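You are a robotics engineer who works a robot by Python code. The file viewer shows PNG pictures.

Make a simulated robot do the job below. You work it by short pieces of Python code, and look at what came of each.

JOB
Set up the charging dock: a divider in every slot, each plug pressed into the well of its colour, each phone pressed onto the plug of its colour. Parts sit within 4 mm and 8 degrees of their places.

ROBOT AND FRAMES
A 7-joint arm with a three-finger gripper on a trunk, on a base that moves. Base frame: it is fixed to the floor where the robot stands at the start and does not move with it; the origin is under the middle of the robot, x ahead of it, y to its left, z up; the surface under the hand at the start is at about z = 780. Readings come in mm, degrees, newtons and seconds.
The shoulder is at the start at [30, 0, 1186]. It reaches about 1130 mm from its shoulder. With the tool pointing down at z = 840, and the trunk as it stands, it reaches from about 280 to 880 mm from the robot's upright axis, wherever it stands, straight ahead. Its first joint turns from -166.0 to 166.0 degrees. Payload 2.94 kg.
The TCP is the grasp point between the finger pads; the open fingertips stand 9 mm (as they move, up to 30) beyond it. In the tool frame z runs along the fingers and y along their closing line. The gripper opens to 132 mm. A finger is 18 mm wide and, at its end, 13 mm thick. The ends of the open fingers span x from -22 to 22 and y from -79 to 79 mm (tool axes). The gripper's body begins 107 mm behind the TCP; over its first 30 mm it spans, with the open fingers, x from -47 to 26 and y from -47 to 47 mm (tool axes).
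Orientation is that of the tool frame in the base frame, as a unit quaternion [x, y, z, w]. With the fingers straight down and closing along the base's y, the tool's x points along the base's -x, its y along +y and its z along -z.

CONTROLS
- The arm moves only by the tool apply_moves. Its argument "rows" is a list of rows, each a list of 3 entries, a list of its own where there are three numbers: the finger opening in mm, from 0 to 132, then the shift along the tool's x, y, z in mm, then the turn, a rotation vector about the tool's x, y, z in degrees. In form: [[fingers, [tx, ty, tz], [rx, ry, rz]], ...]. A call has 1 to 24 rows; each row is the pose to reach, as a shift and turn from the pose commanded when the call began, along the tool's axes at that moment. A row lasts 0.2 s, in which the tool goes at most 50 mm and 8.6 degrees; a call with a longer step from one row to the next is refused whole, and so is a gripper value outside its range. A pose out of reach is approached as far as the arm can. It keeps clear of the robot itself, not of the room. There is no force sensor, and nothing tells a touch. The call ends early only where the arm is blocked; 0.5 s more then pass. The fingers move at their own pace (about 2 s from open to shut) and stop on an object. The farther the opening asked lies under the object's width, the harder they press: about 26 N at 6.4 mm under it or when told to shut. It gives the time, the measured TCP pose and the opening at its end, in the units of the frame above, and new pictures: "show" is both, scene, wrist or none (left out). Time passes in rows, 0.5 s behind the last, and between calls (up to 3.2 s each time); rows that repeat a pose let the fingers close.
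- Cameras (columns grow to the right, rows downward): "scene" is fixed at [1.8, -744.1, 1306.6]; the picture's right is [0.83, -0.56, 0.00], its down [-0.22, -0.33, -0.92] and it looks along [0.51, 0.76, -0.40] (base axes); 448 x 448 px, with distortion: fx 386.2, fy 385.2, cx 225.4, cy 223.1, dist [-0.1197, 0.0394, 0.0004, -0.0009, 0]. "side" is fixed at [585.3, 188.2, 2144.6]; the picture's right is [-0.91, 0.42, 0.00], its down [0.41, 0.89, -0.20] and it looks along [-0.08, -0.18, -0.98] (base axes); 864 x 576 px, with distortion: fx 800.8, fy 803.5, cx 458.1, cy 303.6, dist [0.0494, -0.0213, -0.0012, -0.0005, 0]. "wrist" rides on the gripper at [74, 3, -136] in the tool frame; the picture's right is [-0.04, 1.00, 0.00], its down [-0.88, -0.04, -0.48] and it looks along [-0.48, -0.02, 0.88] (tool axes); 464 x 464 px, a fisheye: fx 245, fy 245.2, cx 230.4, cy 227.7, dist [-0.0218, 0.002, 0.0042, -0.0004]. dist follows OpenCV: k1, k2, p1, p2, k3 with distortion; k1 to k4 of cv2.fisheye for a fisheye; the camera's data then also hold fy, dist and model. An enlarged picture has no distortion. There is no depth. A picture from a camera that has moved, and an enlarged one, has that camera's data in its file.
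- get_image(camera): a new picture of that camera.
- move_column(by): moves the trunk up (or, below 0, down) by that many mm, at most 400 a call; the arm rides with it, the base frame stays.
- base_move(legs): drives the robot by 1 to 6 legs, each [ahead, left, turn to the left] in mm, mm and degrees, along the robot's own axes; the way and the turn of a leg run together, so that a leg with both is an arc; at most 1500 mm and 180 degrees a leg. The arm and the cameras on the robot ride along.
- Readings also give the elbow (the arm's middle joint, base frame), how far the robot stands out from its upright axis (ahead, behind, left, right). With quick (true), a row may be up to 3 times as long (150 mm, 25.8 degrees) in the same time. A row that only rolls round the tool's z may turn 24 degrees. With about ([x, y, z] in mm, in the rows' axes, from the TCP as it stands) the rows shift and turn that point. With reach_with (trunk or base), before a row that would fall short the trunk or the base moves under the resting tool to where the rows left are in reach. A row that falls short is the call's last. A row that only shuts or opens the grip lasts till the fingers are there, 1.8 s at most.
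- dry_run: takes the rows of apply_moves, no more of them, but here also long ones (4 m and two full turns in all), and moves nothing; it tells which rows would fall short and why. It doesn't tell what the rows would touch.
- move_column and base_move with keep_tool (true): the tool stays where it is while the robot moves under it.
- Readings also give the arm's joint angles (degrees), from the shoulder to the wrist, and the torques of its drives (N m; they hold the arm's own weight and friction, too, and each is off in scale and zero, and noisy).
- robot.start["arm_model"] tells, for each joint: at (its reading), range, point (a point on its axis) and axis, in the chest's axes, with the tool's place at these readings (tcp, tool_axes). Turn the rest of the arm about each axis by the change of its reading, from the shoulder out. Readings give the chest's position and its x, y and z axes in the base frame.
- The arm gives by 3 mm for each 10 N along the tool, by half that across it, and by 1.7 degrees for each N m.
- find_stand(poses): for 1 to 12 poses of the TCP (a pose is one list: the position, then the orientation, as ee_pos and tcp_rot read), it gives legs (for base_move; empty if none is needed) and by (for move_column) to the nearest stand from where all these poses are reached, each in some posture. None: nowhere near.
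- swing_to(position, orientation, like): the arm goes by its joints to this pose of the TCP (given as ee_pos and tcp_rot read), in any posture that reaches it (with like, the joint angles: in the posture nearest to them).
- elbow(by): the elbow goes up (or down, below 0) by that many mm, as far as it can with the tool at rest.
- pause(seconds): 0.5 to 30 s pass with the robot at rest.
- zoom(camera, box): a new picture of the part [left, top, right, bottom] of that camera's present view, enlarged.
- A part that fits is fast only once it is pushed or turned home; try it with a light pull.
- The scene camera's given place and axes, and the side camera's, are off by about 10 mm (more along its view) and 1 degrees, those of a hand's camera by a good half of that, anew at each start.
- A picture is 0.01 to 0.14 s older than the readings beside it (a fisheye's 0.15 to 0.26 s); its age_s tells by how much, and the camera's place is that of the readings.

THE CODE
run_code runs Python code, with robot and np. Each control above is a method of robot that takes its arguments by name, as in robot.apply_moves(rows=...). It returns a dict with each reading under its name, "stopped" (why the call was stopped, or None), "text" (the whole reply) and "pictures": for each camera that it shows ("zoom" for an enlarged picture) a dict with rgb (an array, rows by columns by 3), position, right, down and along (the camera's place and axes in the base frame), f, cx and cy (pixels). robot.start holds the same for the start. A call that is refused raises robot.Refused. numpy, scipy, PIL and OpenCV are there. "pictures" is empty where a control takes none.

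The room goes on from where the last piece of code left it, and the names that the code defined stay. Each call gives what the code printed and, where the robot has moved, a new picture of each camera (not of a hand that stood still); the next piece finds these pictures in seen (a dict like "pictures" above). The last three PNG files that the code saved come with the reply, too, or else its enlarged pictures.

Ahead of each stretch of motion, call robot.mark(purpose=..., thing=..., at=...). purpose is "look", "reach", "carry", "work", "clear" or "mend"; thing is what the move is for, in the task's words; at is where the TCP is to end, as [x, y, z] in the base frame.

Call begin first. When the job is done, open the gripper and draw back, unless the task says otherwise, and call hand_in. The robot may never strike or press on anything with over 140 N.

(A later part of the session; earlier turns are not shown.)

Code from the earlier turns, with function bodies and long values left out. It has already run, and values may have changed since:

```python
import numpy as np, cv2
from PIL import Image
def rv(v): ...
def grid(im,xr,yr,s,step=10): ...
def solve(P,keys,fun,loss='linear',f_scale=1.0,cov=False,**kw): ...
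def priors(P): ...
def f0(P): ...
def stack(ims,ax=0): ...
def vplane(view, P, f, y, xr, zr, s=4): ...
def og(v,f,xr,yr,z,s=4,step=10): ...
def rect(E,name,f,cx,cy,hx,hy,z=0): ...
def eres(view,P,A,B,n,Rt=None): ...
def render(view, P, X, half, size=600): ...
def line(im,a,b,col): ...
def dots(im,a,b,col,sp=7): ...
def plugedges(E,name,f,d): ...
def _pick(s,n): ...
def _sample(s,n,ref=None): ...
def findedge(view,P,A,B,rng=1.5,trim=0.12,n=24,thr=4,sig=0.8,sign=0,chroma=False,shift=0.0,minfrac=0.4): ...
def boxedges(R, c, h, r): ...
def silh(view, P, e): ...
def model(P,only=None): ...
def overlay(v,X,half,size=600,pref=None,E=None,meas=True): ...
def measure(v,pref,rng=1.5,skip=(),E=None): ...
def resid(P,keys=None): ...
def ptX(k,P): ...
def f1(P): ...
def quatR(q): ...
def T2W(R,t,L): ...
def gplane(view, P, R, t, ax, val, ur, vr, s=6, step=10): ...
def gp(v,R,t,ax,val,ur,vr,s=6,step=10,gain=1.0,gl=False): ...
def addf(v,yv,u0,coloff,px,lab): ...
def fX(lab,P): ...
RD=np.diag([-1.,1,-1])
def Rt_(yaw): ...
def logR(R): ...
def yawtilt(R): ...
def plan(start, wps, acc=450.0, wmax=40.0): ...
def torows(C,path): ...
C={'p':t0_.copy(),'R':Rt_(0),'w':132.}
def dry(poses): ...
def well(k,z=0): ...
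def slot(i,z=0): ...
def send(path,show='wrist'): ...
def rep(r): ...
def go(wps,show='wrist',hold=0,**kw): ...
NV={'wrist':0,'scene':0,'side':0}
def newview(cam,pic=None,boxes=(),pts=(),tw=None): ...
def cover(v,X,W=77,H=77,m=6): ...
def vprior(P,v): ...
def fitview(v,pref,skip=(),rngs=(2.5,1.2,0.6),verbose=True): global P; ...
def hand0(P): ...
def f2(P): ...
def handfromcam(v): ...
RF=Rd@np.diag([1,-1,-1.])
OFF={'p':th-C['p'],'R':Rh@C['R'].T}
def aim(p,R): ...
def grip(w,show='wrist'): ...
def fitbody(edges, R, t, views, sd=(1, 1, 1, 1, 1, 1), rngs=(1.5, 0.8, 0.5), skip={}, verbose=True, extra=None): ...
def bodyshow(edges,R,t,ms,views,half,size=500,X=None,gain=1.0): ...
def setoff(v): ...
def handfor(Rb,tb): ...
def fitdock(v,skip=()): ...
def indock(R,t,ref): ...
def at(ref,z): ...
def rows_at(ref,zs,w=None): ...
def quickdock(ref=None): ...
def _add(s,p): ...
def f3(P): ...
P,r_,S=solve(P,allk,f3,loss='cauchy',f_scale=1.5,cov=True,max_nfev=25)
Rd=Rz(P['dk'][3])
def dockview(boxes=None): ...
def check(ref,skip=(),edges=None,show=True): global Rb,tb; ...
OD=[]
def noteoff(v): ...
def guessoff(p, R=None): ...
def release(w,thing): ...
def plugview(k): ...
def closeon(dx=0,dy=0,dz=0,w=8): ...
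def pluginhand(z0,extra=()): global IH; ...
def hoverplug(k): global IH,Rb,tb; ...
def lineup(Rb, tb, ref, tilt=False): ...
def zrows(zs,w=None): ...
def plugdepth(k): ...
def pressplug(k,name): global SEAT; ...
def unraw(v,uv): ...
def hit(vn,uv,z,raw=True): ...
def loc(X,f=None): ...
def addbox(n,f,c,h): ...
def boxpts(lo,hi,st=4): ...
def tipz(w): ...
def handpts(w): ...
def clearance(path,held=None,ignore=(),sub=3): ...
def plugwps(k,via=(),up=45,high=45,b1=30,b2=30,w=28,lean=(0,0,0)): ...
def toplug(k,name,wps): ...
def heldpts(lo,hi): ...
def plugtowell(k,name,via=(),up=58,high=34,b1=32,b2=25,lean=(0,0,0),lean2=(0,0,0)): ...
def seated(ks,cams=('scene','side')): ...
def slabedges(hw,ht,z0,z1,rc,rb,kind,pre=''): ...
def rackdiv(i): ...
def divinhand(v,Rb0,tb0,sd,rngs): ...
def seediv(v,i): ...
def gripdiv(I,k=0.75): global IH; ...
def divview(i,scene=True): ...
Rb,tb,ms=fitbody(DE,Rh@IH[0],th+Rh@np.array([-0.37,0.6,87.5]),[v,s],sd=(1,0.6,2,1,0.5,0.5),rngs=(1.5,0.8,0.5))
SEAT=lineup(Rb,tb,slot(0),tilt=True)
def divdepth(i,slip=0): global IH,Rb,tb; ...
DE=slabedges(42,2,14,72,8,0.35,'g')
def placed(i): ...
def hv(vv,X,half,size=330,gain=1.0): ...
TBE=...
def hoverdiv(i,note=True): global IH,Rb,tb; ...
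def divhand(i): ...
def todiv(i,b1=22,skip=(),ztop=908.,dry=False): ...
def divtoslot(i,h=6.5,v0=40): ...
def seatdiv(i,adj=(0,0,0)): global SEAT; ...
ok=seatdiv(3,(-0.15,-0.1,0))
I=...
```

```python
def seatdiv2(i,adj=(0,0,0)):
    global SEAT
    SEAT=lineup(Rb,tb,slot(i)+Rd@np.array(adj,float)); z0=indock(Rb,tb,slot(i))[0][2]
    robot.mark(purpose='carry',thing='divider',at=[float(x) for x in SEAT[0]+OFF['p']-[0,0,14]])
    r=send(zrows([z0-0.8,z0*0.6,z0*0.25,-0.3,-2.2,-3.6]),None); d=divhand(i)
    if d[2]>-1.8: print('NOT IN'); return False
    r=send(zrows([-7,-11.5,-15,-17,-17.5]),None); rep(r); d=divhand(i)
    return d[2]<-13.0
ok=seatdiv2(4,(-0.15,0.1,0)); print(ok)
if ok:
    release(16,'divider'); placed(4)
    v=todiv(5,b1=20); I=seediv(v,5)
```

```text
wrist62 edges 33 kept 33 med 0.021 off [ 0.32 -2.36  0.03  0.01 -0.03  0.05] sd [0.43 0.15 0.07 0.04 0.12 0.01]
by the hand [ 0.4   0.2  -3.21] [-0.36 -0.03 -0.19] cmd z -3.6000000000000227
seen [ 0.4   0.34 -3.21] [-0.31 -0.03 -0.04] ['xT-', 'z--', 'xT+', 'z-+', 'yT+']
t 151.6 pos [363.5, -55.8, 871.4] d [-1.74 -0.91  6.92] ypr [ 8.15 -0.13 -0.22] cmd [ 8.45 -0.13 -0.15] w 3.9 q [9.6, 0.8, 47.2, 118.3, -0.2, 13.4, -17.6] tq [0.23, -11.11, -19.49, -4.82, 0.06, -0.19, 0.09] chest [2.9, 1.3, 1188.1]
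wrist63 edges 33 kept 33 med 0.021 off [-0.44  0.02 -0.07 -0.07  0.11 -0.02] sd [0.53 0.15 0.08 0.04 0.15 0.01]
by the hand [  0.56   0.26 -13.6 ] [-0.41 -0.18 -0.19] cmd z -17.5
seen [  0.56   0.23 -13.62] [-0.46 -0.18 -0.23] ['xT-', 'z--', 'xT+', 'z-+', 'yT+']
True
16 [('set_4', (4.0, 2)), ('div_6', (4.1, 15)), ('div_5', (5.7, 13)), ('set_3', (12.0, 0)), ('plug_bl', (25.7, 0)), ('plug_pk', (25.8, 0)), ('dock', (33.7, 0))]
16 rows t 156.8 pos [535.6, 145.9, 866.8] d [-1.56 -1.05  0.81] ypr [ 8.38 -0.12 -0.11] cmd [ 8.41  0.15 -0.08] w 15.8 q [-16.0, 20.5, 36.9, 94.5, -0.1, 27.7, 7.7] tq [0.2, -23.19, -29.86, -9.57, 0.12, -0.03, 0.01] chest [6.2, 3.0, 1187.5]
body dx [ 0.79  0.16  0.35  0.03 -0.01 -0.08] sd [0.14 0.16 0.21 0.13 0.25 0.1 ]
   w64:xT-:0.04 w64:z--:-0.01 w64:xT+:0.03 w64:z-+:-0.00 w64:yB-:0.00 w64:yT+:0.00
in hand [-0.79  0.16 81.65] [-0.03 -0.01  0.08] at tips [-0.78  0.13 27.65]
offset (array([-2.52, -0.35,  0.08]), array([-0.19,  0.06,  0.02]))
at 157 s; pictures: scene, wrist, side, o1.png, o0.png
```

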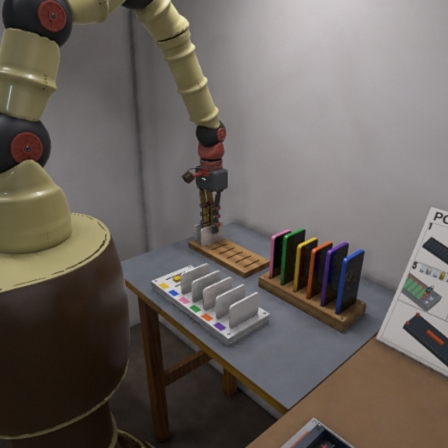

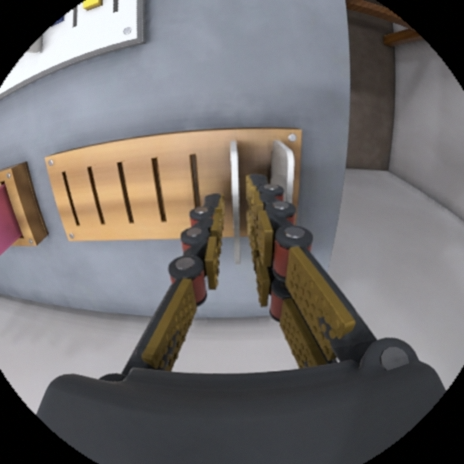

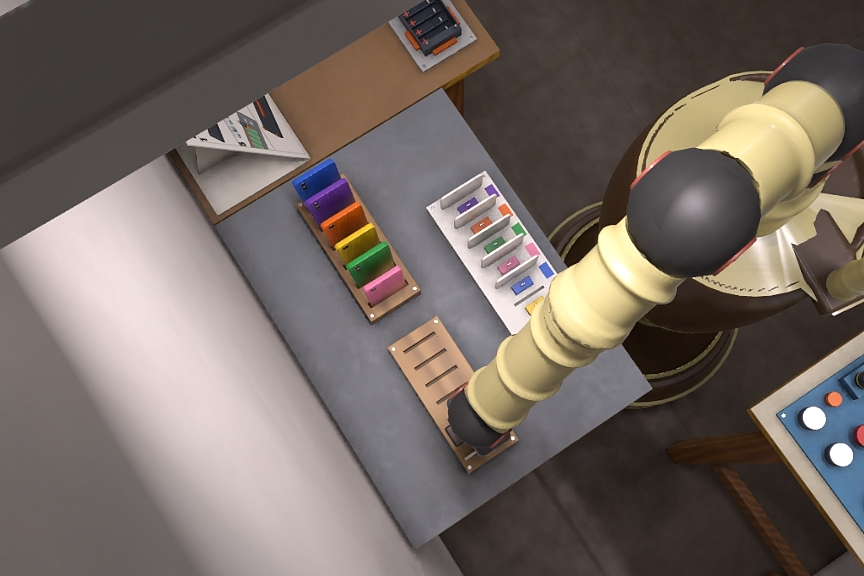

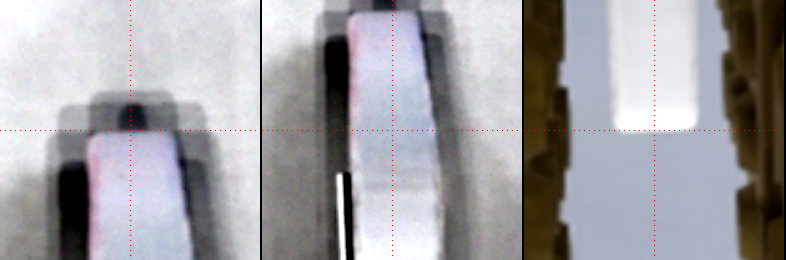

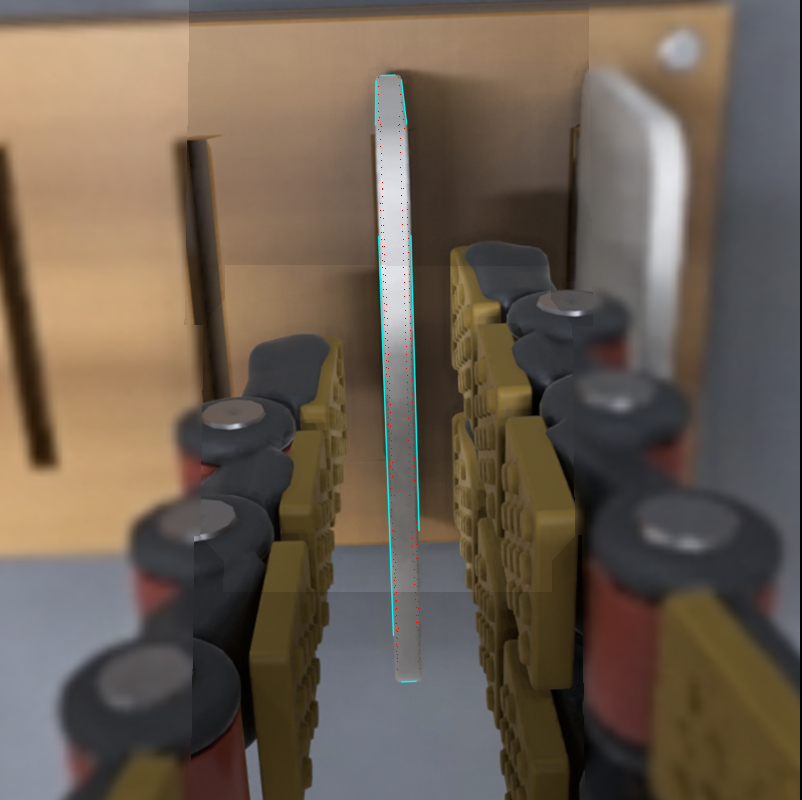

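```python
v=gripdiv(I,k=0.5)
v,s=divtoslot(5)
```

```text
t 157.8 pos [535.9, 145.9, 867.0] d [-1.26 -1.05  1.01] ypr [ 8.38 -0.11  0.01] cmd [ 8.41  0.15 -0.08] w 4.0 q [-16.0, 20.6, 36.8, 94.4, -0.1, 27.9, 7.8] tq [0.77, -22.92, -30.67, -9.95, 0.09, 0.04, 0.0] chest [6.3, 3.1, 1187.5]
body dx [-0.15  0.38 -1.2   0.38 -0.03 -0.04] sd [0.14 0.18 0.21 0.14 0.25 0.11]
   w65:xT-:0.04 w65:z--:-0.01 w65:xT+:0.04 w65:z-+:-0.00 w65:yB-:-0.01 w65:yT+:-0.01
in hand [-0.64  0.38 82.15] [-0.41 -0.04  0.12] at tips [-0.6  -0.01 28.15]
[('dock', (6.4, 15)), ('plug_ye', (10.8, 14)), ('plug_bl', (11.1, 15)), ('div_6', (11.2, 0)), ('set_4', (24.3, 15)), ('plug_pk', (53.1, 15)), ('set_3', (63.8, 15))]
17 rows t 161.3 pos [357.7, -14.9, 892.2] d [-0.95 -0.8   2.43] ypr [ 8.38 -0.11  0.01] cmd [ 8.32 -0.09 -0.1 ] w 4.0 q [2.8, -2.2, 44.8, 121.8, -0.3, 15.4, -10.9] tq [0.14, -13.85, -24.47, -6.11, 0.06, -0.06, 0.01] chest [2.7, -0.1, 1188.4]
wrist66 edges 30 kept 30 med 0.024 off [-0.78 -0.38  1.21 -0.02  0.12  0.02] sd [0.84 0.22 0.15 0.06 0.22 0.01]
offset at [358.65 -14.1  889.77] [-2.31 -0.78  3.13] [0.01 0.33 0.12]
slip [ 0.   -0.59 -0.16] tilt in hand [-0.23 -0.04  0.27] tab at [-0.44 -0.27  7.77] [ 0.19  0.19 -0.17] ['z--', 'xT+', 'z-+']
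Traceback (most recent call last):
  File "code72", line 8, in divtoslot
    return hoverdiv(i)
  File "code69", line 17, in hoverdiv
    R2,t2,ms2=fitbody({**DE,**TBE},Rb,tb,[s],sd=(0.5,0.5,0.15,0.05,0.05,0.05),rngs=(1.3,0.6),skip={s:('xB','y')},verbose=True); print('scene says',indock(R2,t2,slot(i))[0])
              ~~~~~~~^^^^^^^^^^^^^^^^^^^^^^^^^^^^^^^^^^^^^^^^^^^^^^^^^^^^^^^^^^^^^^^^^^^^^^^^^^^^^^^^^^^^^^^^^^^^^^^^^^^^^^^^^
  File "code21", line 19, in fitbody
    r=least_squares(f,x,loss='cauchy',f_scale=1.5); x=r.x
  File "code21", line 18, in f
    R,t=ps(x); return np.r_[np.concatenate([(eres(None,None,R@m['A']+t,R@m['B']+t,m['n'],m['Rt'])-m['r'])/np.hypot(0.3*m['px'],0.1) for m in ms]),x/np.array(sd)]
                            ~~~~~~~~~~~~~~^^^^^^^^^^^^^^^^^^^^^^^^^^^^^^^^^^^^^^^^^^^^^^^^^^^^^^^^^^^^^^^^^^^^^^^^^^^^^^^^^^^^^^^^^^^^^^^^^^^^^^^
ValueError: need at least one array to concatenate
at 161 s; pictures: scene, wrist, side, o0.png
```

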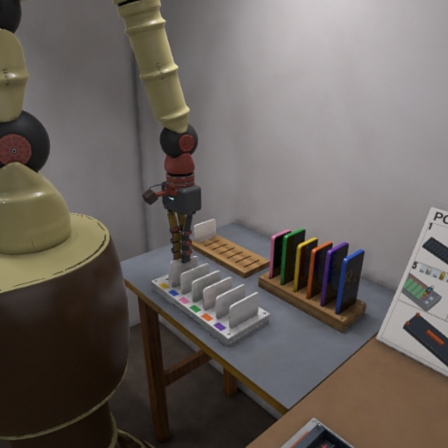

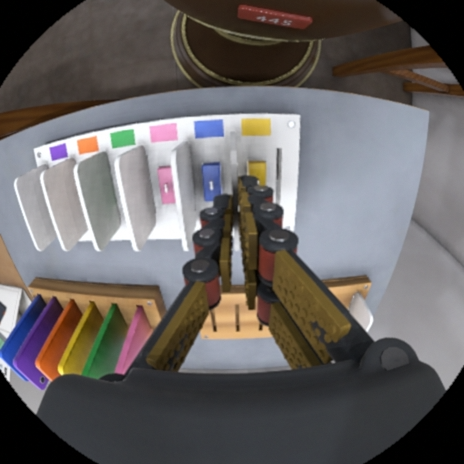

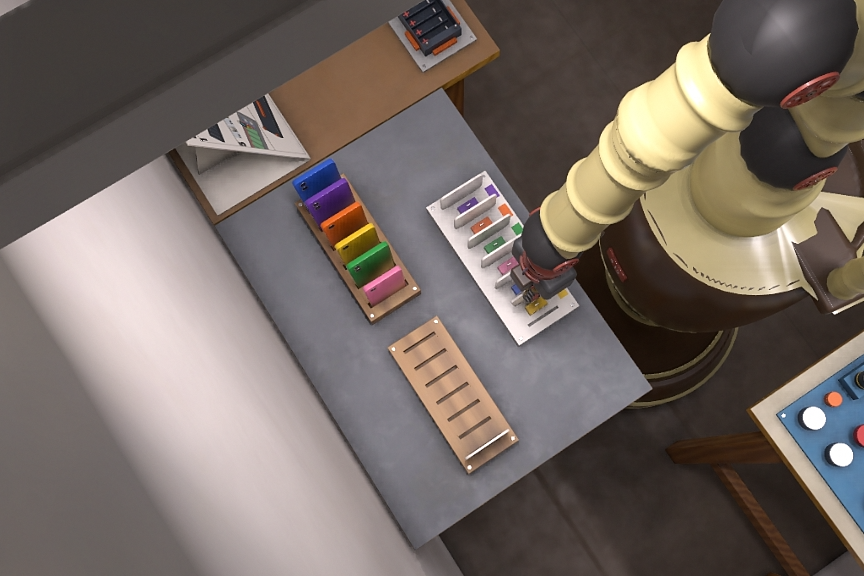

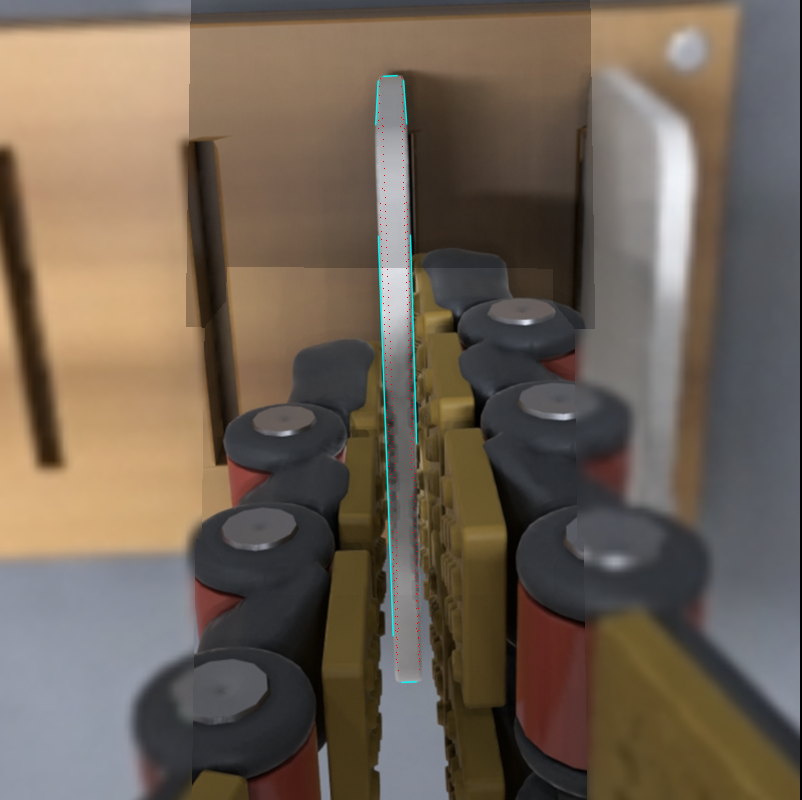

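```python
v=f"wrist{NV['wrist']}"; s=f"scene{NV['scene']}"
Rh,th=handfromcam(v); IHg=(rv([-0.3,-0.04,0.12])@RD.T,np.array([-0.64,0.2,82.15]))
R_,t_=Rh@IHg[0],th+Rh@IHg[1]
Image.fromarray(stack([bodyshow(DE,R_,t_,[],[v],55,700,t_+R_@[-5,0,60]),bodyshow({**DE,**TBE},R_,t_,[],[s],60,700,t_+R_@[-5,0,36],gain=1.3)],1)).save('o0.png')
Image.fromarray(gp(s,RF,P['dk'][:3],1,-82,(-55,55),(-90,10),7,5,gain=1.5,gl=True)).save('o1.png')
```

```text
at 161 s; pictures: o0.png, o1.png
```

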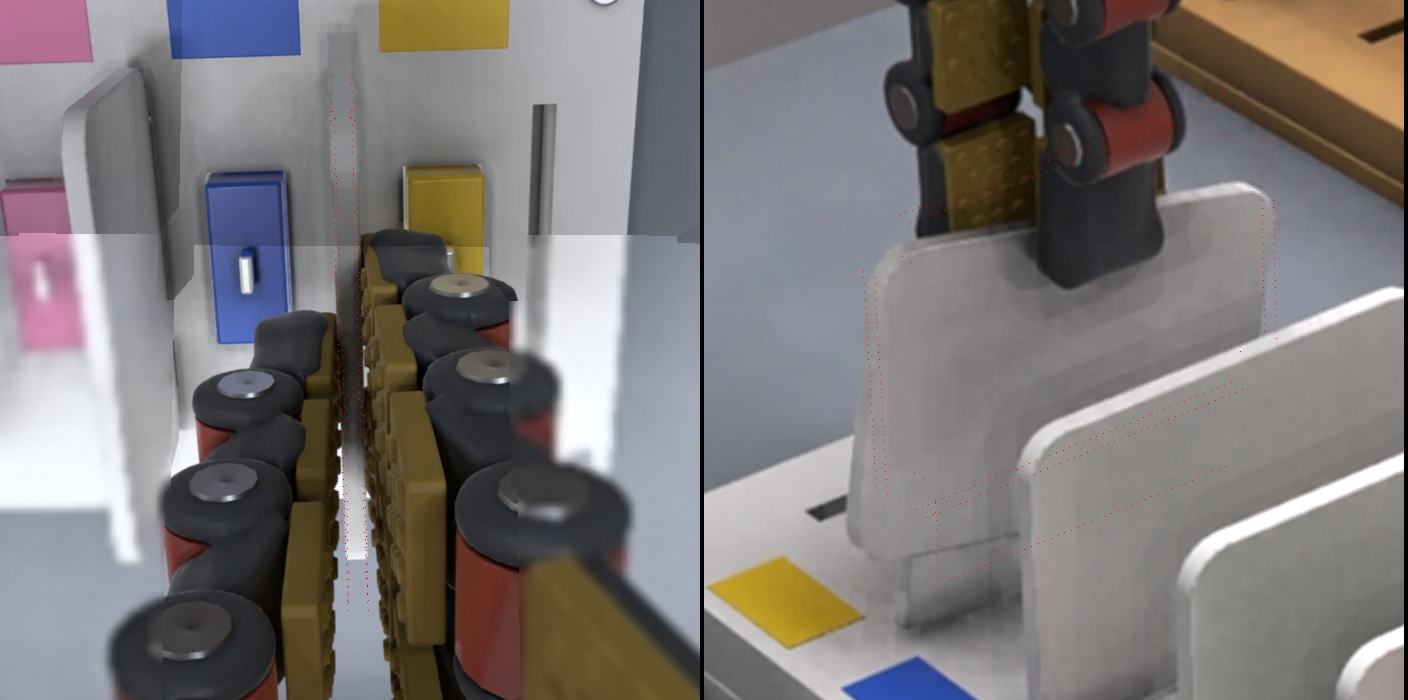

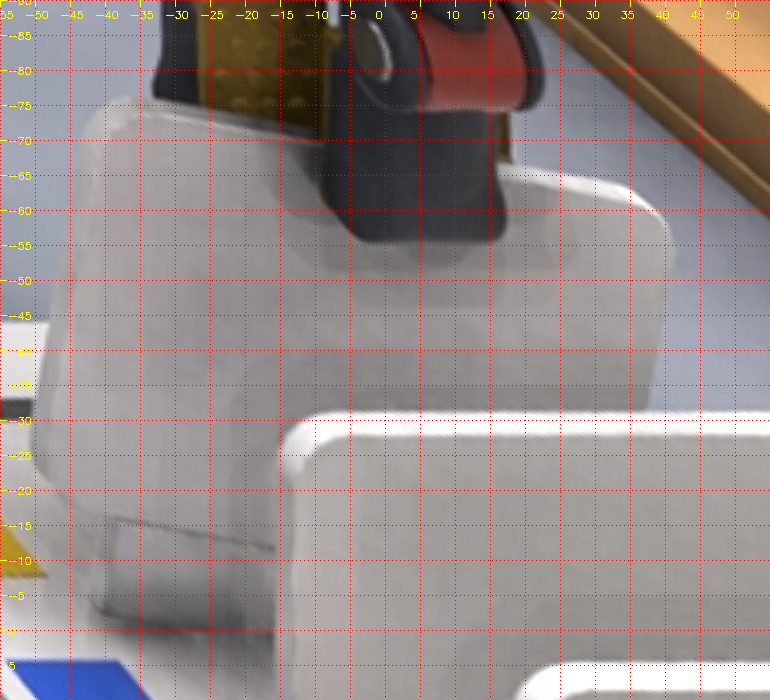

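```python
R1=Rd@rv([0,9.9,0]); t1=slot(5)+Rd@[-9.6,0,-3.2]
Rb,tb,ms=fitbody({**DE,**TBE},R1,t1,[v,s],sd=(2,0.6,2,0.6,1.5,0.5),rngs=(2,1.0,0.5),skip={s:('y',),v:('tab','yB')})
print('tab at',*indock(Rb,tb,slot(5))); IH=(Rh.T@Rb,Rh.T@(tb-th)); print(IH[1],logR(IH[0]@RD),'top edge in hand',IH[1]+IH[0]@[-22,0,72],IH[1]+IH[0]@[22,0,72])
print('corners',[Rd.T@(tb+Rb@[x,0,0]-slot(5)) for x in(-30,30)])
Image.fromarray(bodyshow({**DE,**TBE},Rb,tb,ms,[v,s],58,700,tb+Rb@[-5,0,42],gain=1.2)).save('o0.png')
Rh2=Rd@IH[0].T; th2=slot(5,2.5)-Rh2@IH[1]; a=aim(th2,Rh2); print(a['p']-C['p'],yawtilt(a['R']))
dry([(a['p'],a['R']),(a['p']-[0,0,20],a['R'])])
```

```text
body dx [-1.79  0.03 -0.22  0.12  0.45  0.27] sd [0.17 0.2  0.12 0.18 0.23 0.11]
   w66:xT-:-0.05 w66:z--:-0.05 w66:xT+:-0.00 w66:z-+:-0.03 w66:yT+:-0.05 s27:xB-:-0.23 s27:z+-:0.01 s27:xT+:-0.04 s27:z-+:0.03 s27:tabz-+:-0.21
tab at [-11.4    0.03  -3.11] [ 0.14 10.35  0.26]
[10.27  0.12 92.91] [-0.18 10.12 -0.17] top edge in hand [19.28 -0.16 18.16] [-24.03  -0.02  25.89]
corners [array([-40.91,  -0.12,   2.28]), array([18.11,  0.17, -8.5 ])]
[-5.42 -0.61  6.01] [  8.06  -0.22 -10.44]
every row is in reach
at 161 s; pictures: scene, wrist, side, o0.png
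```

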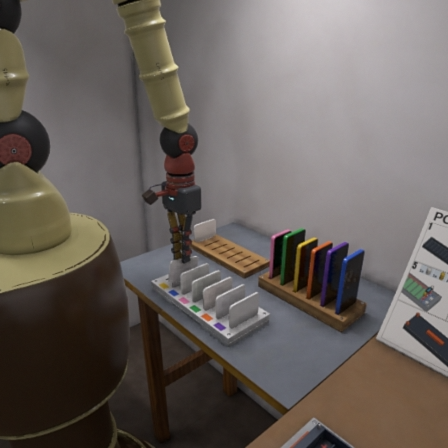

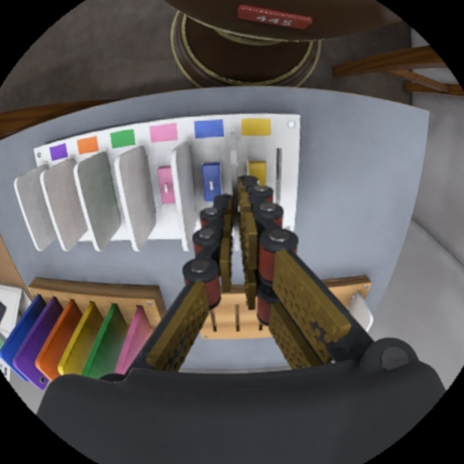

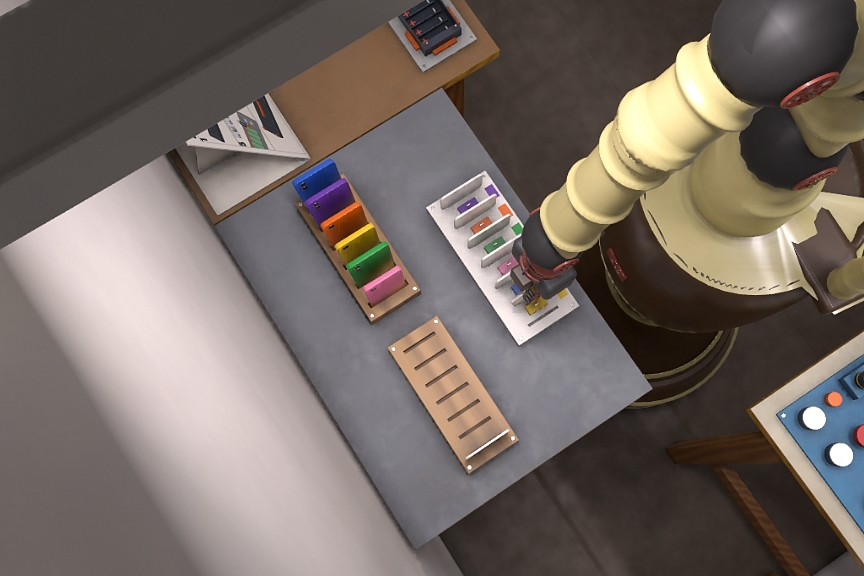

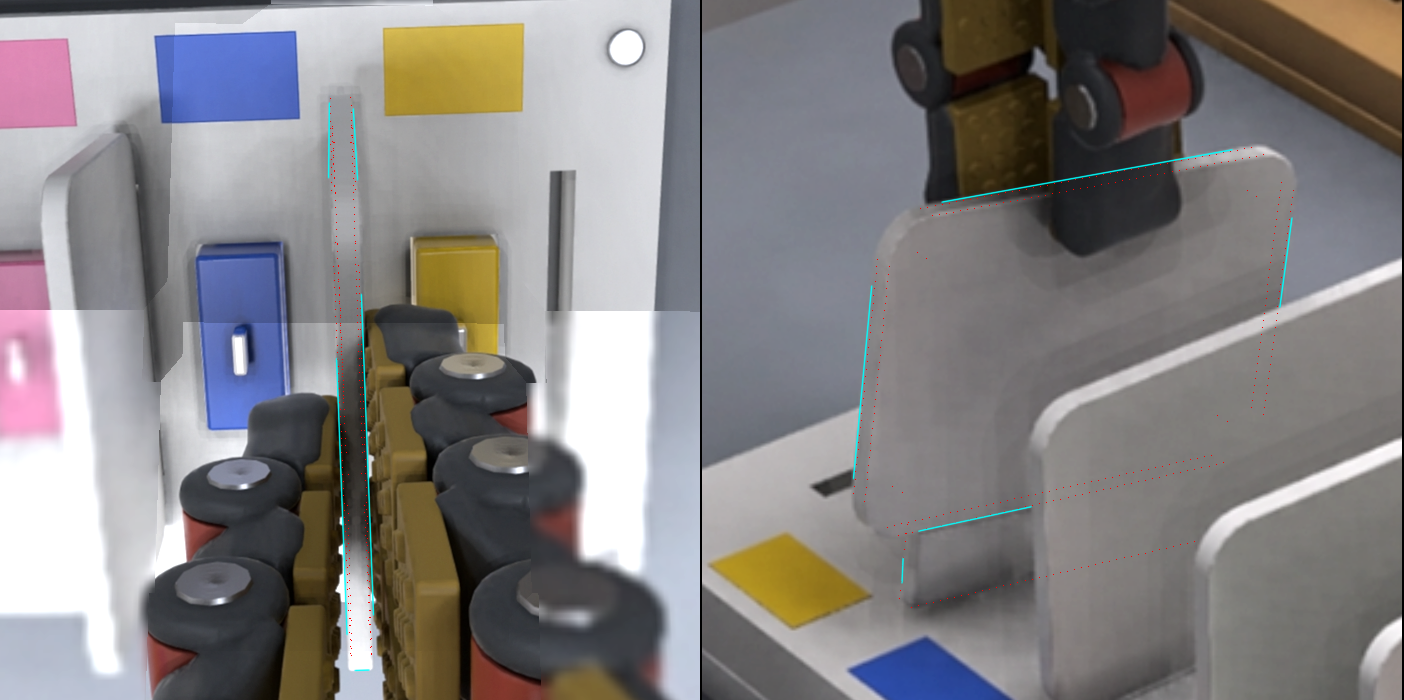

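```python
def bodypath(R0b,t0b,keys,n):
    out=[]; Ra,ta=R0b,t0b
    for (R1,t1),m in zip(keys,n):
        for k in range(1,m+1):
            u=k/m; u=u*u*(3-2*u); R=Ra@rv(logR(Ra.T@R1)*u); t=ta+(t1-ta)*u; a=aim(*handfor(R,t)); out.append((a['p'],a['R'],C['w']))
        Ra,ta=R1,t1
    return out
OD.pop(); OFF['p']=OFF['p']-[0,0,0.5]
Rk=Rd@rv([0,4,0]); tk=slot(5)+Rd@[-30.5,0,1.4]+Rk@[30,0,0]
path=bodypath(Rb,tb,[(Rk,tk)],[7]); path=[(p+[0,0,1.0*np.sin(np.pi*(k+1)/7)],R,w) for k,(p,R,w) in enumerate(path)]
robot.mark(purpose='mend',thing='divider',at=[float(x) for x in path[-1][0]+OFF['p']])
r=send(path+[path[-1]],None); rep(r)
def tilted(i):
    global IH,Rb,tb
    v=divview(i); Rh,th=setoff(v)
    s=newview('scene',None,pts=[[slot(i,0)+Rd@[-50,0,0],slot(i,80)+Rd@[-50,0,0],slot(i,80)+Rd@[45,0,0]]])
    print('by the hand',*indock(Rh@IH[0],th+Rh@IH[1],slot(i)))
    Rb,tb,ms=fitbody({**DE,**TBE},Rh@IH[0],th+Rh@IH[1],[v,s],sd=(1,0.6,1,0.6,1,0.5),rngs=(1.5,0.8,0.5),skip={s:('y',),v:('tab','yB')})
    print('tab at',*indock(Rb,tb,slot(i))); IH=(Rh.T@Rb,Rh.T@(tb-th)); print(IH[1],logR(IH[0]@RD))
    print('corners',[Rd.T@(tb+Rb@[x,0,0]-slot(i)) for x in(-30,30)])
    Image.fromarray(bodyshow({**DE,**TBE},Rb,tb,ms,[v,s],58,700,tb+Rb@[-5,0,42],gain=1.2)).save('o0.png'); return v,s
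v,s=tilted(5)
```

```text
t 163.0 pos [357.2, -14.5, 895.9] d [-1.91 -0.66  2.6 ] ypr [ 8.15 -0.44 -6.18] cmd [ 8.07 -0.23 -6.44] w 4.0 q [3.6, -6.4, 47.1, 124.7, 6.6, 8.3, -18.3] tq [-0.56, -11.66, -24.31, -6.92, 0.0, -0.21, 0.06] chest [2.2, 0.0, 1188.4]
wrist67 edges 30 kept 29 med 0.022 off [ 0.08 -0.18  0.12 -0.05  0.12  0.01] sd [0.48 0.19 0.14 0.05 0.13 0.01]
by the hand [-0.26 -0.68 -0.08] [-0.17  4.01  0.09]
body dx [ 0.3   0.48 -0.93  0.33 -0.22 -0.08] sd [0.18 0.21 0.12 0.17 0.24 0.12]
   w67:xT-:0.00 w67:z--:0.16 w67:xT+:-0.14 w67:z-+:0.19 w67:yT+:-0.01 s28:z+-:-0.05 s28:xT+:0.00 s28:z-+:-0.20 s28:tabz-+:-0.24
tab at [-0.03 -0.21 -1.04] [ 0.16  3.79 -0.01]
[10.15  0.6  93.88] [-0.5   9.89 -0.06]
corners [array([-29.96,  -0.21,   0.95]), array([29.91, -0.21, -3.02])]
at 163 s; pictures: scene, wrist, side, o0.png
```

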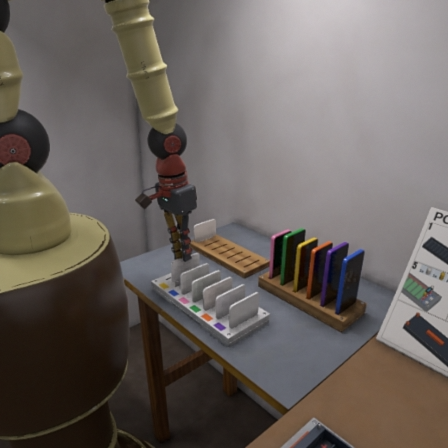

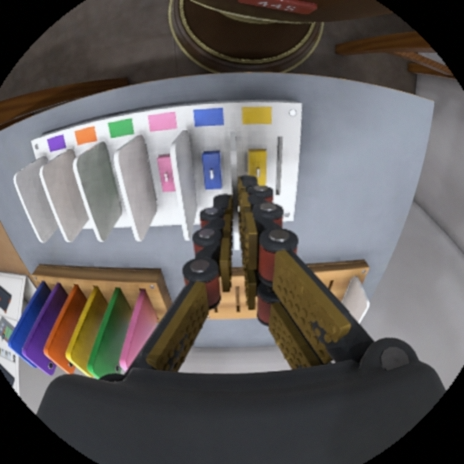

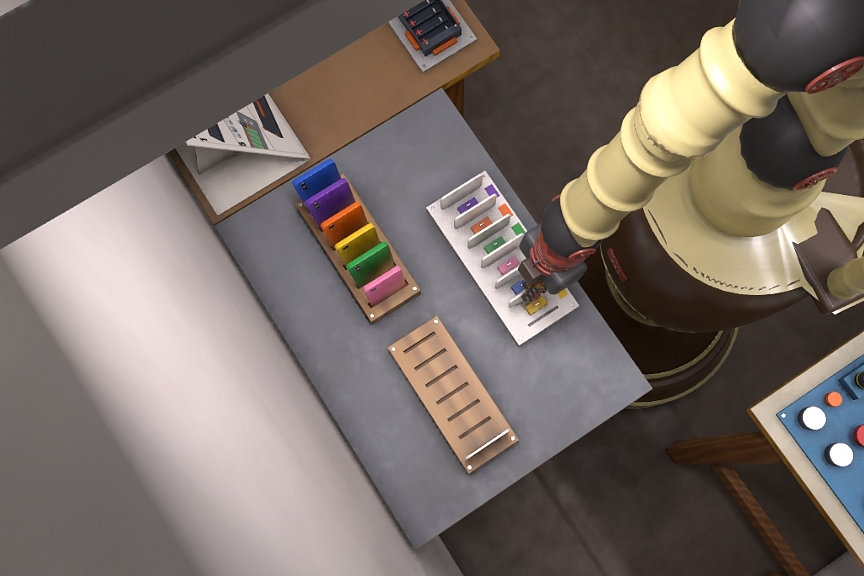

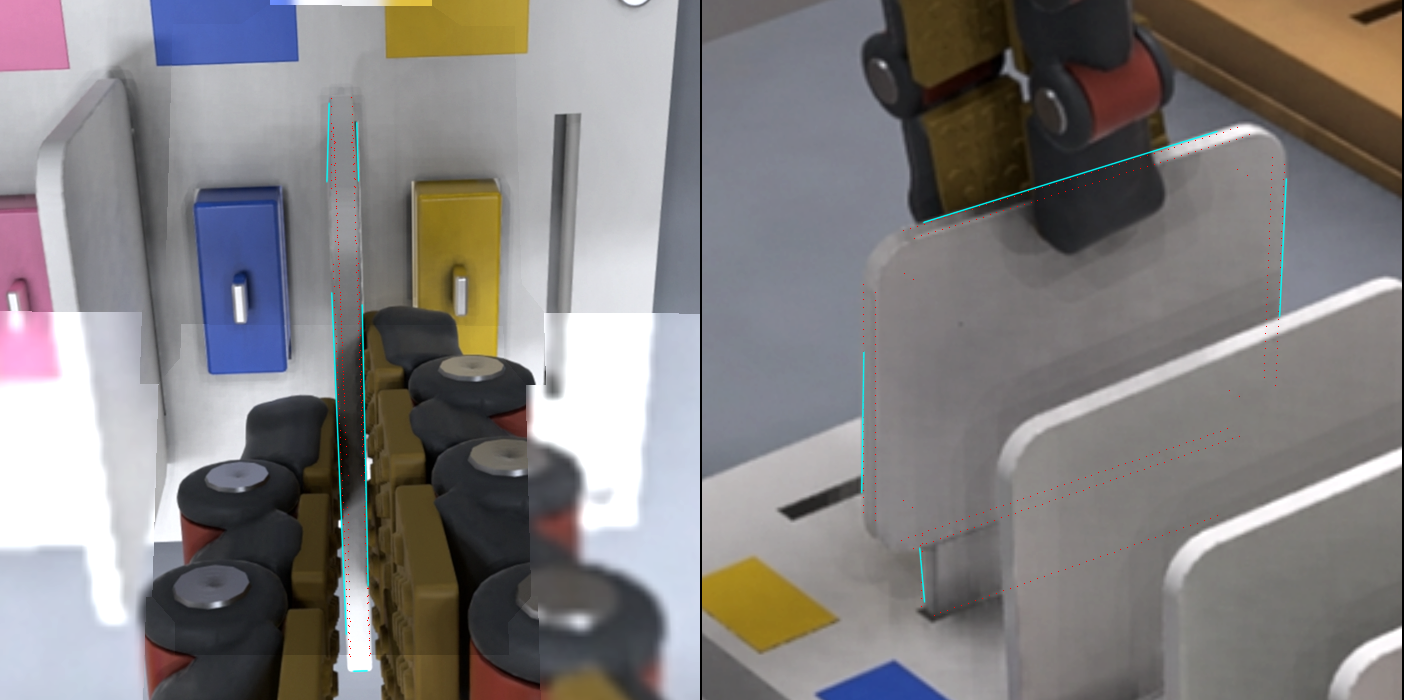

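```python
path=bodypath(Rb,tb,[(Rd@rv([0,1.6,0]),slot(5,-5)+Rd@[-0.05,0.1,0])],[5])
for z in[-8,-11.5,-14.5,-16.3,-16.5]:
    a=aim(*handfor(Rd@rv([0,1.0,0]),slot(5,z)+Rd@[-0.1,0.1,0])); path.append((a['p'],a['R'],0))
robot.mark(purpose='mend',thing='divider',at=[float(x) for x in path[-1][0]+OFF['p']])
r=send(path,None); rep(r)
v,s=tilted(5)
```

```text
t 165.1 pos [353.2, -14.7, 883.1] d [-1.22 -0.74  5.37] ypr [ 8.17 -0.44 -9.4 ] cmd [ 8.07 -0.39 -9.23] w 4.0 q [4.0, -13.0, 57.1, 121.5, 17.3, 5.1, -29.2] tq [-0.49, -7.79, -20.69, -6.52, 0.04, -0.2, 0.03] chest [2.3, 1.8, 1187.3]
wrist68 edges 29 kept 29 med 0.024 off [ 0.99 -1.46  0.06  0.01  0.13  0.06] sd [0.44 0.17 0.15 0.04 0.13 0.01]
by the hand [  0.26   0.64 -13.44] [ 0.1   0.58 -0.06]
body dx [ 0.14 -0.17 -0.09 -0.13 -0.1   0.01] sd [0.18 0.19 0.11 0.16 0.22 0.12]
   w68:xT-:-0.01 w68:z--:0.10 w68:xT+:-0.16 w68:z-+:0.00 w68:yT+:0.00 s29:z+-:-0.16 s29:xT+:-0.01 s29:z-+:-0.01
tab at [  0.4    0.47 -13.53] [-0.02  0.48 -0.05]
[10.02  0.43 93.99] [-0.38  9.8  -0.08]
corners [array([-29.6 ,   0.5 , -13.28]), array([ 30.4 ,   0.45, -13.79])]
at 165 s; pictures: scene, wrist, side, o0.png
```

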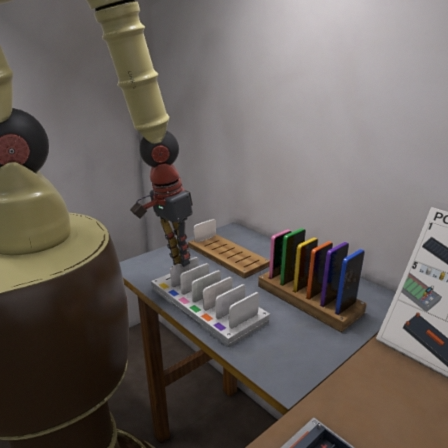

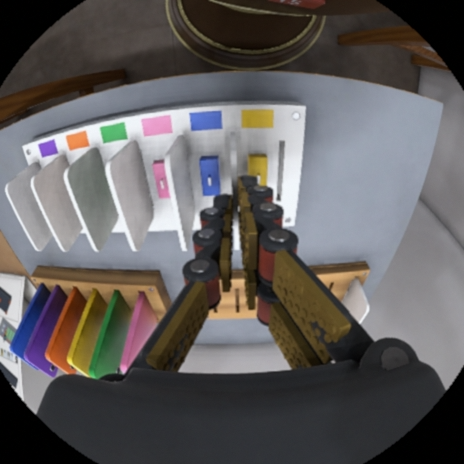

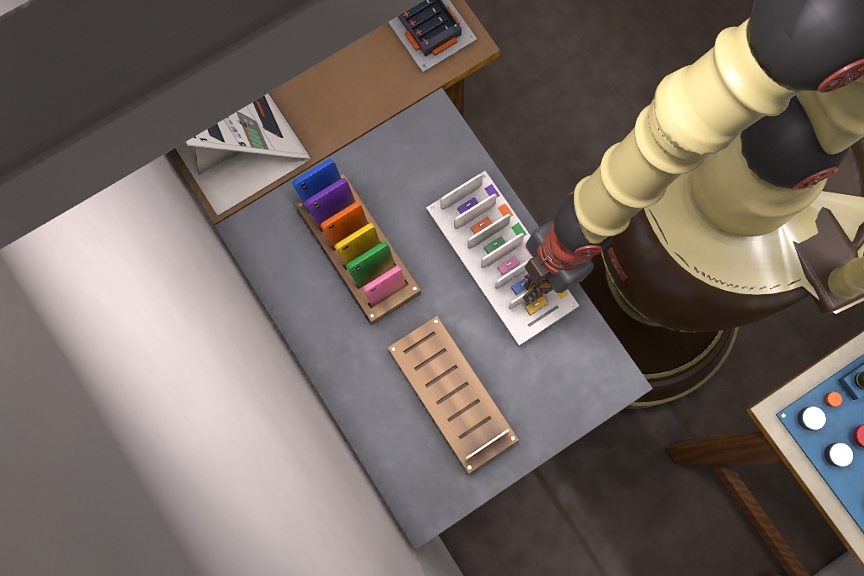

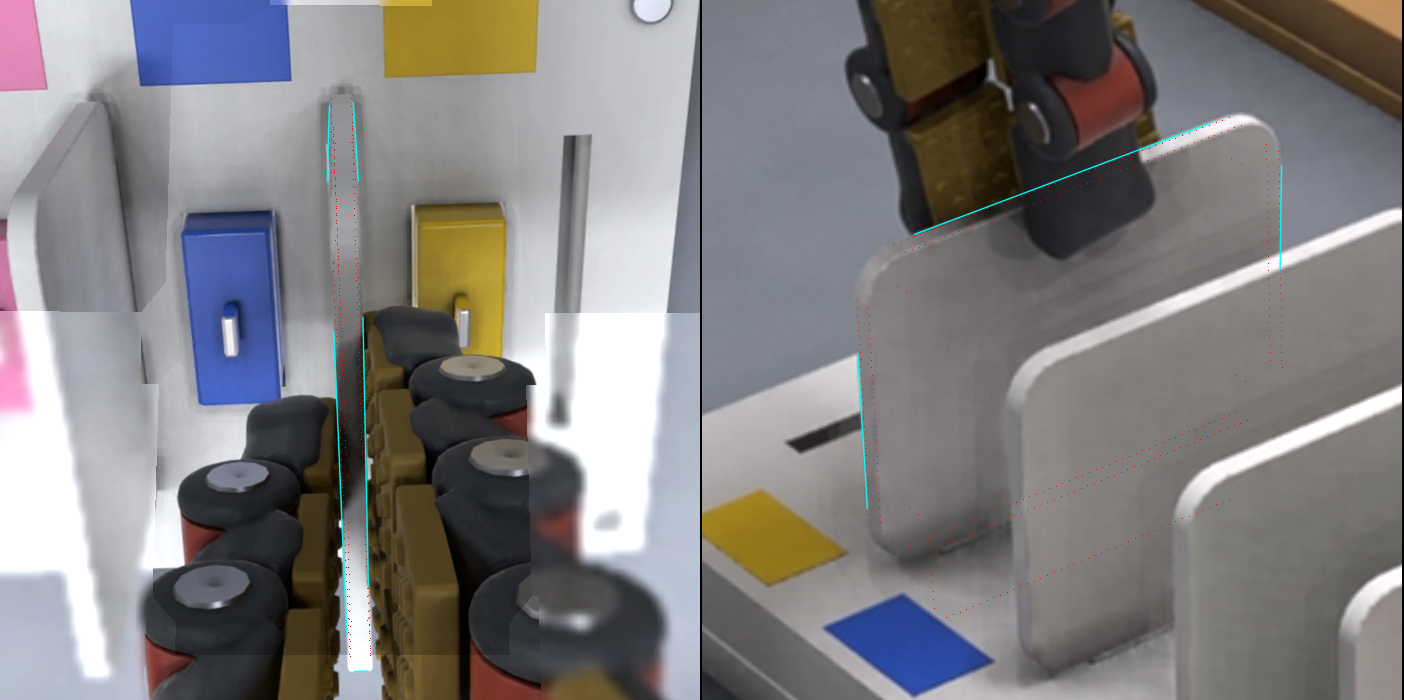

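```python
release(16,'divider'); placed(5)
DG=72-24+28
v=todiv(6,b1=20,ztop=910); I=seediv(v,6)
```

```text
16 [('set_5', (4.5, 1)), ('div_6', (5.7, 12)), ('set_4', (15.1, 0)), ('dvrack', (33.9, 15)), ('plug_ye', (35.4, 0)), ('plug_bl', (37.6, 0)), ('dock', (43.3, 0))]
16 rows t 169.6 pos [531.7, 178.7, 862.2] d [-0.72 -1.92  1.75] ypr [8.38 0.13 0.22] cmd [ 8.39  0.18 -0.08] w 15.9 q [-19.4, 23.1, 34.1, 95.1, 0.4, 27.5, 10.6] tq [0.42, -23.8, -30.13, -9.59, 0.06, 0.02, 0.02] chest [6.3, 2.7, 1186.9]
body dx [ 1.18  1.15 -1.71 -0.22 -0.04 -0.18] sd [0.15 0.08 0.2  0.09 0.25 0.06]
   w69:xB-:0.02 w69:z+-:0.00 w69:xT+:0.00 w69:z-+:0.03 w69:yB-:-0.01 w69:yT+:-0.01
in hand [-1.18  1.15 77.71] [ 0.22 -0.04  0.18] at tips [-1.15  1.36 23.71]
offset (array([-2.87, -1.76,  1.67]), array([0.02, 0.12, 0.14]))
at 170 s; pictures: scene, wrist, side, o0.png
```

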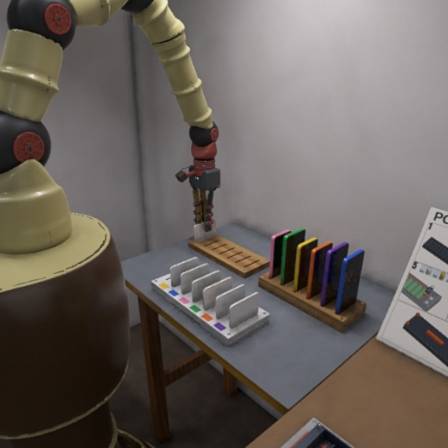

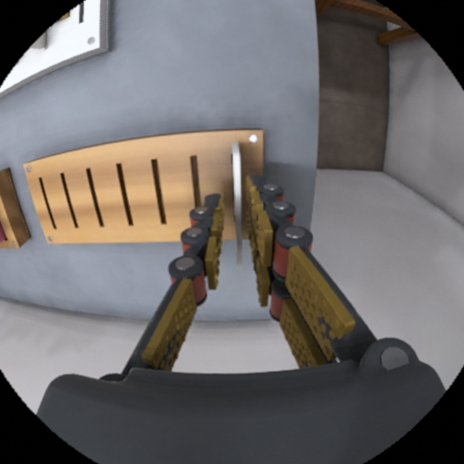

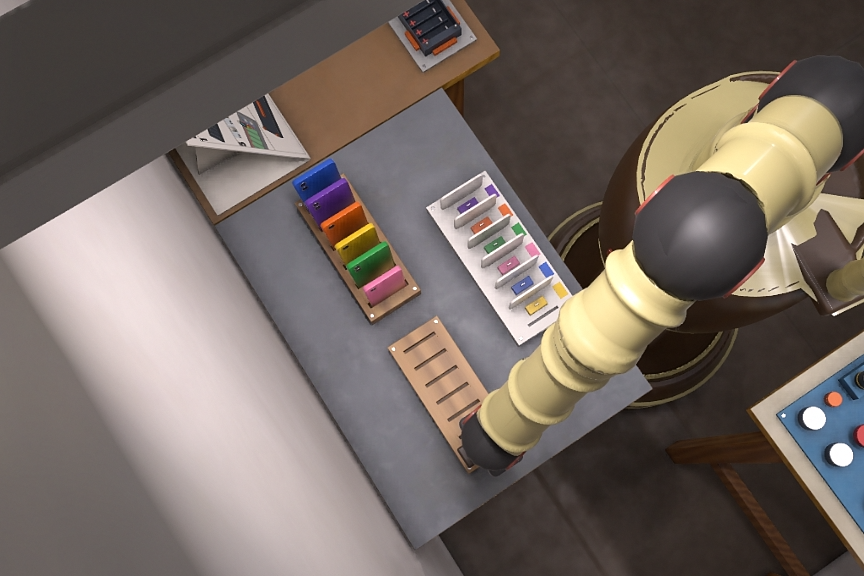

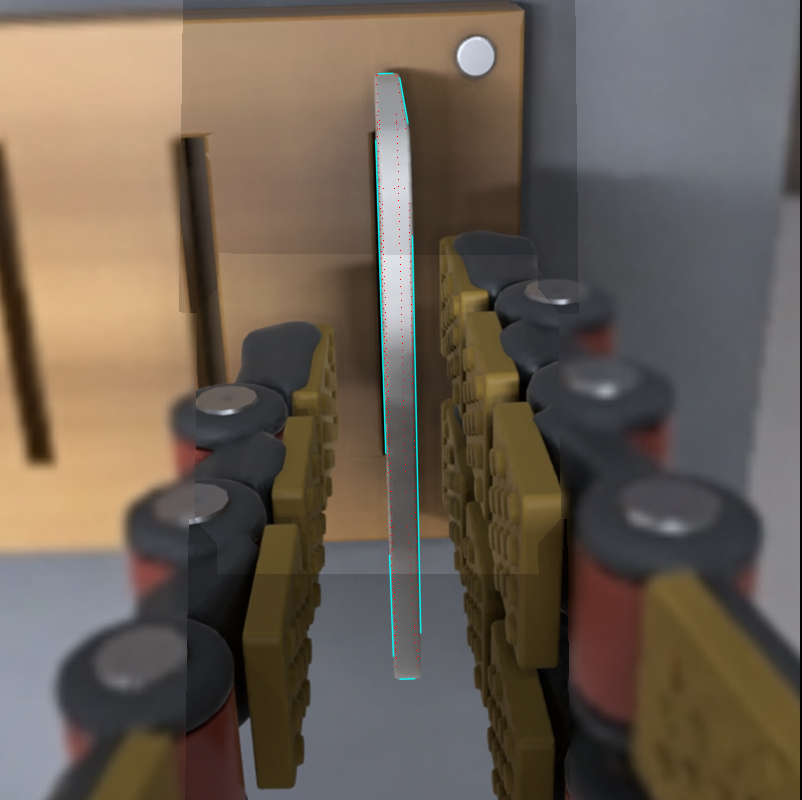

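```python
v=gripdiv(I,k=0.6)
v,s=divtoslot(6,h=18.)
```

```text
t 170.8 pos [531.3, 180.1, 863.0] d [-1.01 -1.33  2.55] ypr [8.38 0.13 0.22] cmd [ 8.39  0.18 -0.08] w 4.0 q [-19.6, 23.3, 34.1, 95.0, 0.3, 27.6, 10.9] tq [0.53, -23.51, -30.4, -10.12, 0.02, 0.03, 0.04] chest [6.3, 2.7, 1186.9]
body dx [-0.24 -0.19  0.82  0.1  -0.02  0.07] sd [0.14 0.18 0.2  0.15 0.25 0.09]
   w70:xT-:-0.00 w70:z--:-0.01 w70:xT+:-0.01 w70:z-+:-0.01 w70:yB-:0.01 w70:yT+:0.01
in hand [-0.94 -0.18 76.19] [ 0.12 -0.06  0.12] at tips [-0.89 -0.07 22.19]
[('plug_ye', (14.7, 15)), ('dock', (17.9, 15)), ('set_5', (25.8, 15)), ('plug_bl', (53.7, 15)), ('set_4', (66.3, 15)), ('plug_pk', (95.3, 15)), ('set_3', (105.4, 15))]
17 rows t 174.3 pos [349.9, 25.4, 897.1] d [-2.23 -2.02  1.54] ypr [ 8.49 -0.34  0.03] cmd [ 8.35 -0.06 -0.09] w 4.0 q [-4.7, -1.6, 42.1, 124.4, -0.8, 15.0, -2.9] tq [0.01, -13.47, -23.12, -6.26, -0.01, -0.05, 0.1] chest [3.0, 2.0, 1187.7]
wrist71 edges 24 kept 24 med 0.033 off [ 0.73 -0.71  1.06 -0.17  0.08 -0.02] sd [0.77 0.32 0.21 0.08 0.2  0.02]
offset at [352.13  27.42 895.56] [-2.14 -0.69  2.79] [-0.27  0.22  0.17]
slip [-0.01  0.1   0.02] tilt in hand [ 0.1  -0.06  0.  ] tab at [-0.28 -0.39 18.99] [-0.39  0.11  0.17] ['xT-', 'z--', 'z-+', 'yT+']
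body dx [-0.19 -0.42 -0.08  0.   -0.02  0.  ] sd [0.24 0.35 0.16 0.05 0.05 0.05]
   s30:z+-:-0.10 s30:xT+:-0.08 s30:z-+:0.12 s30:tabz-+:-0.29
scene says [-0.47 -0.8  18.91]
at 174 s; pictures: scene, wrist, side, o0.png, o1.png
```

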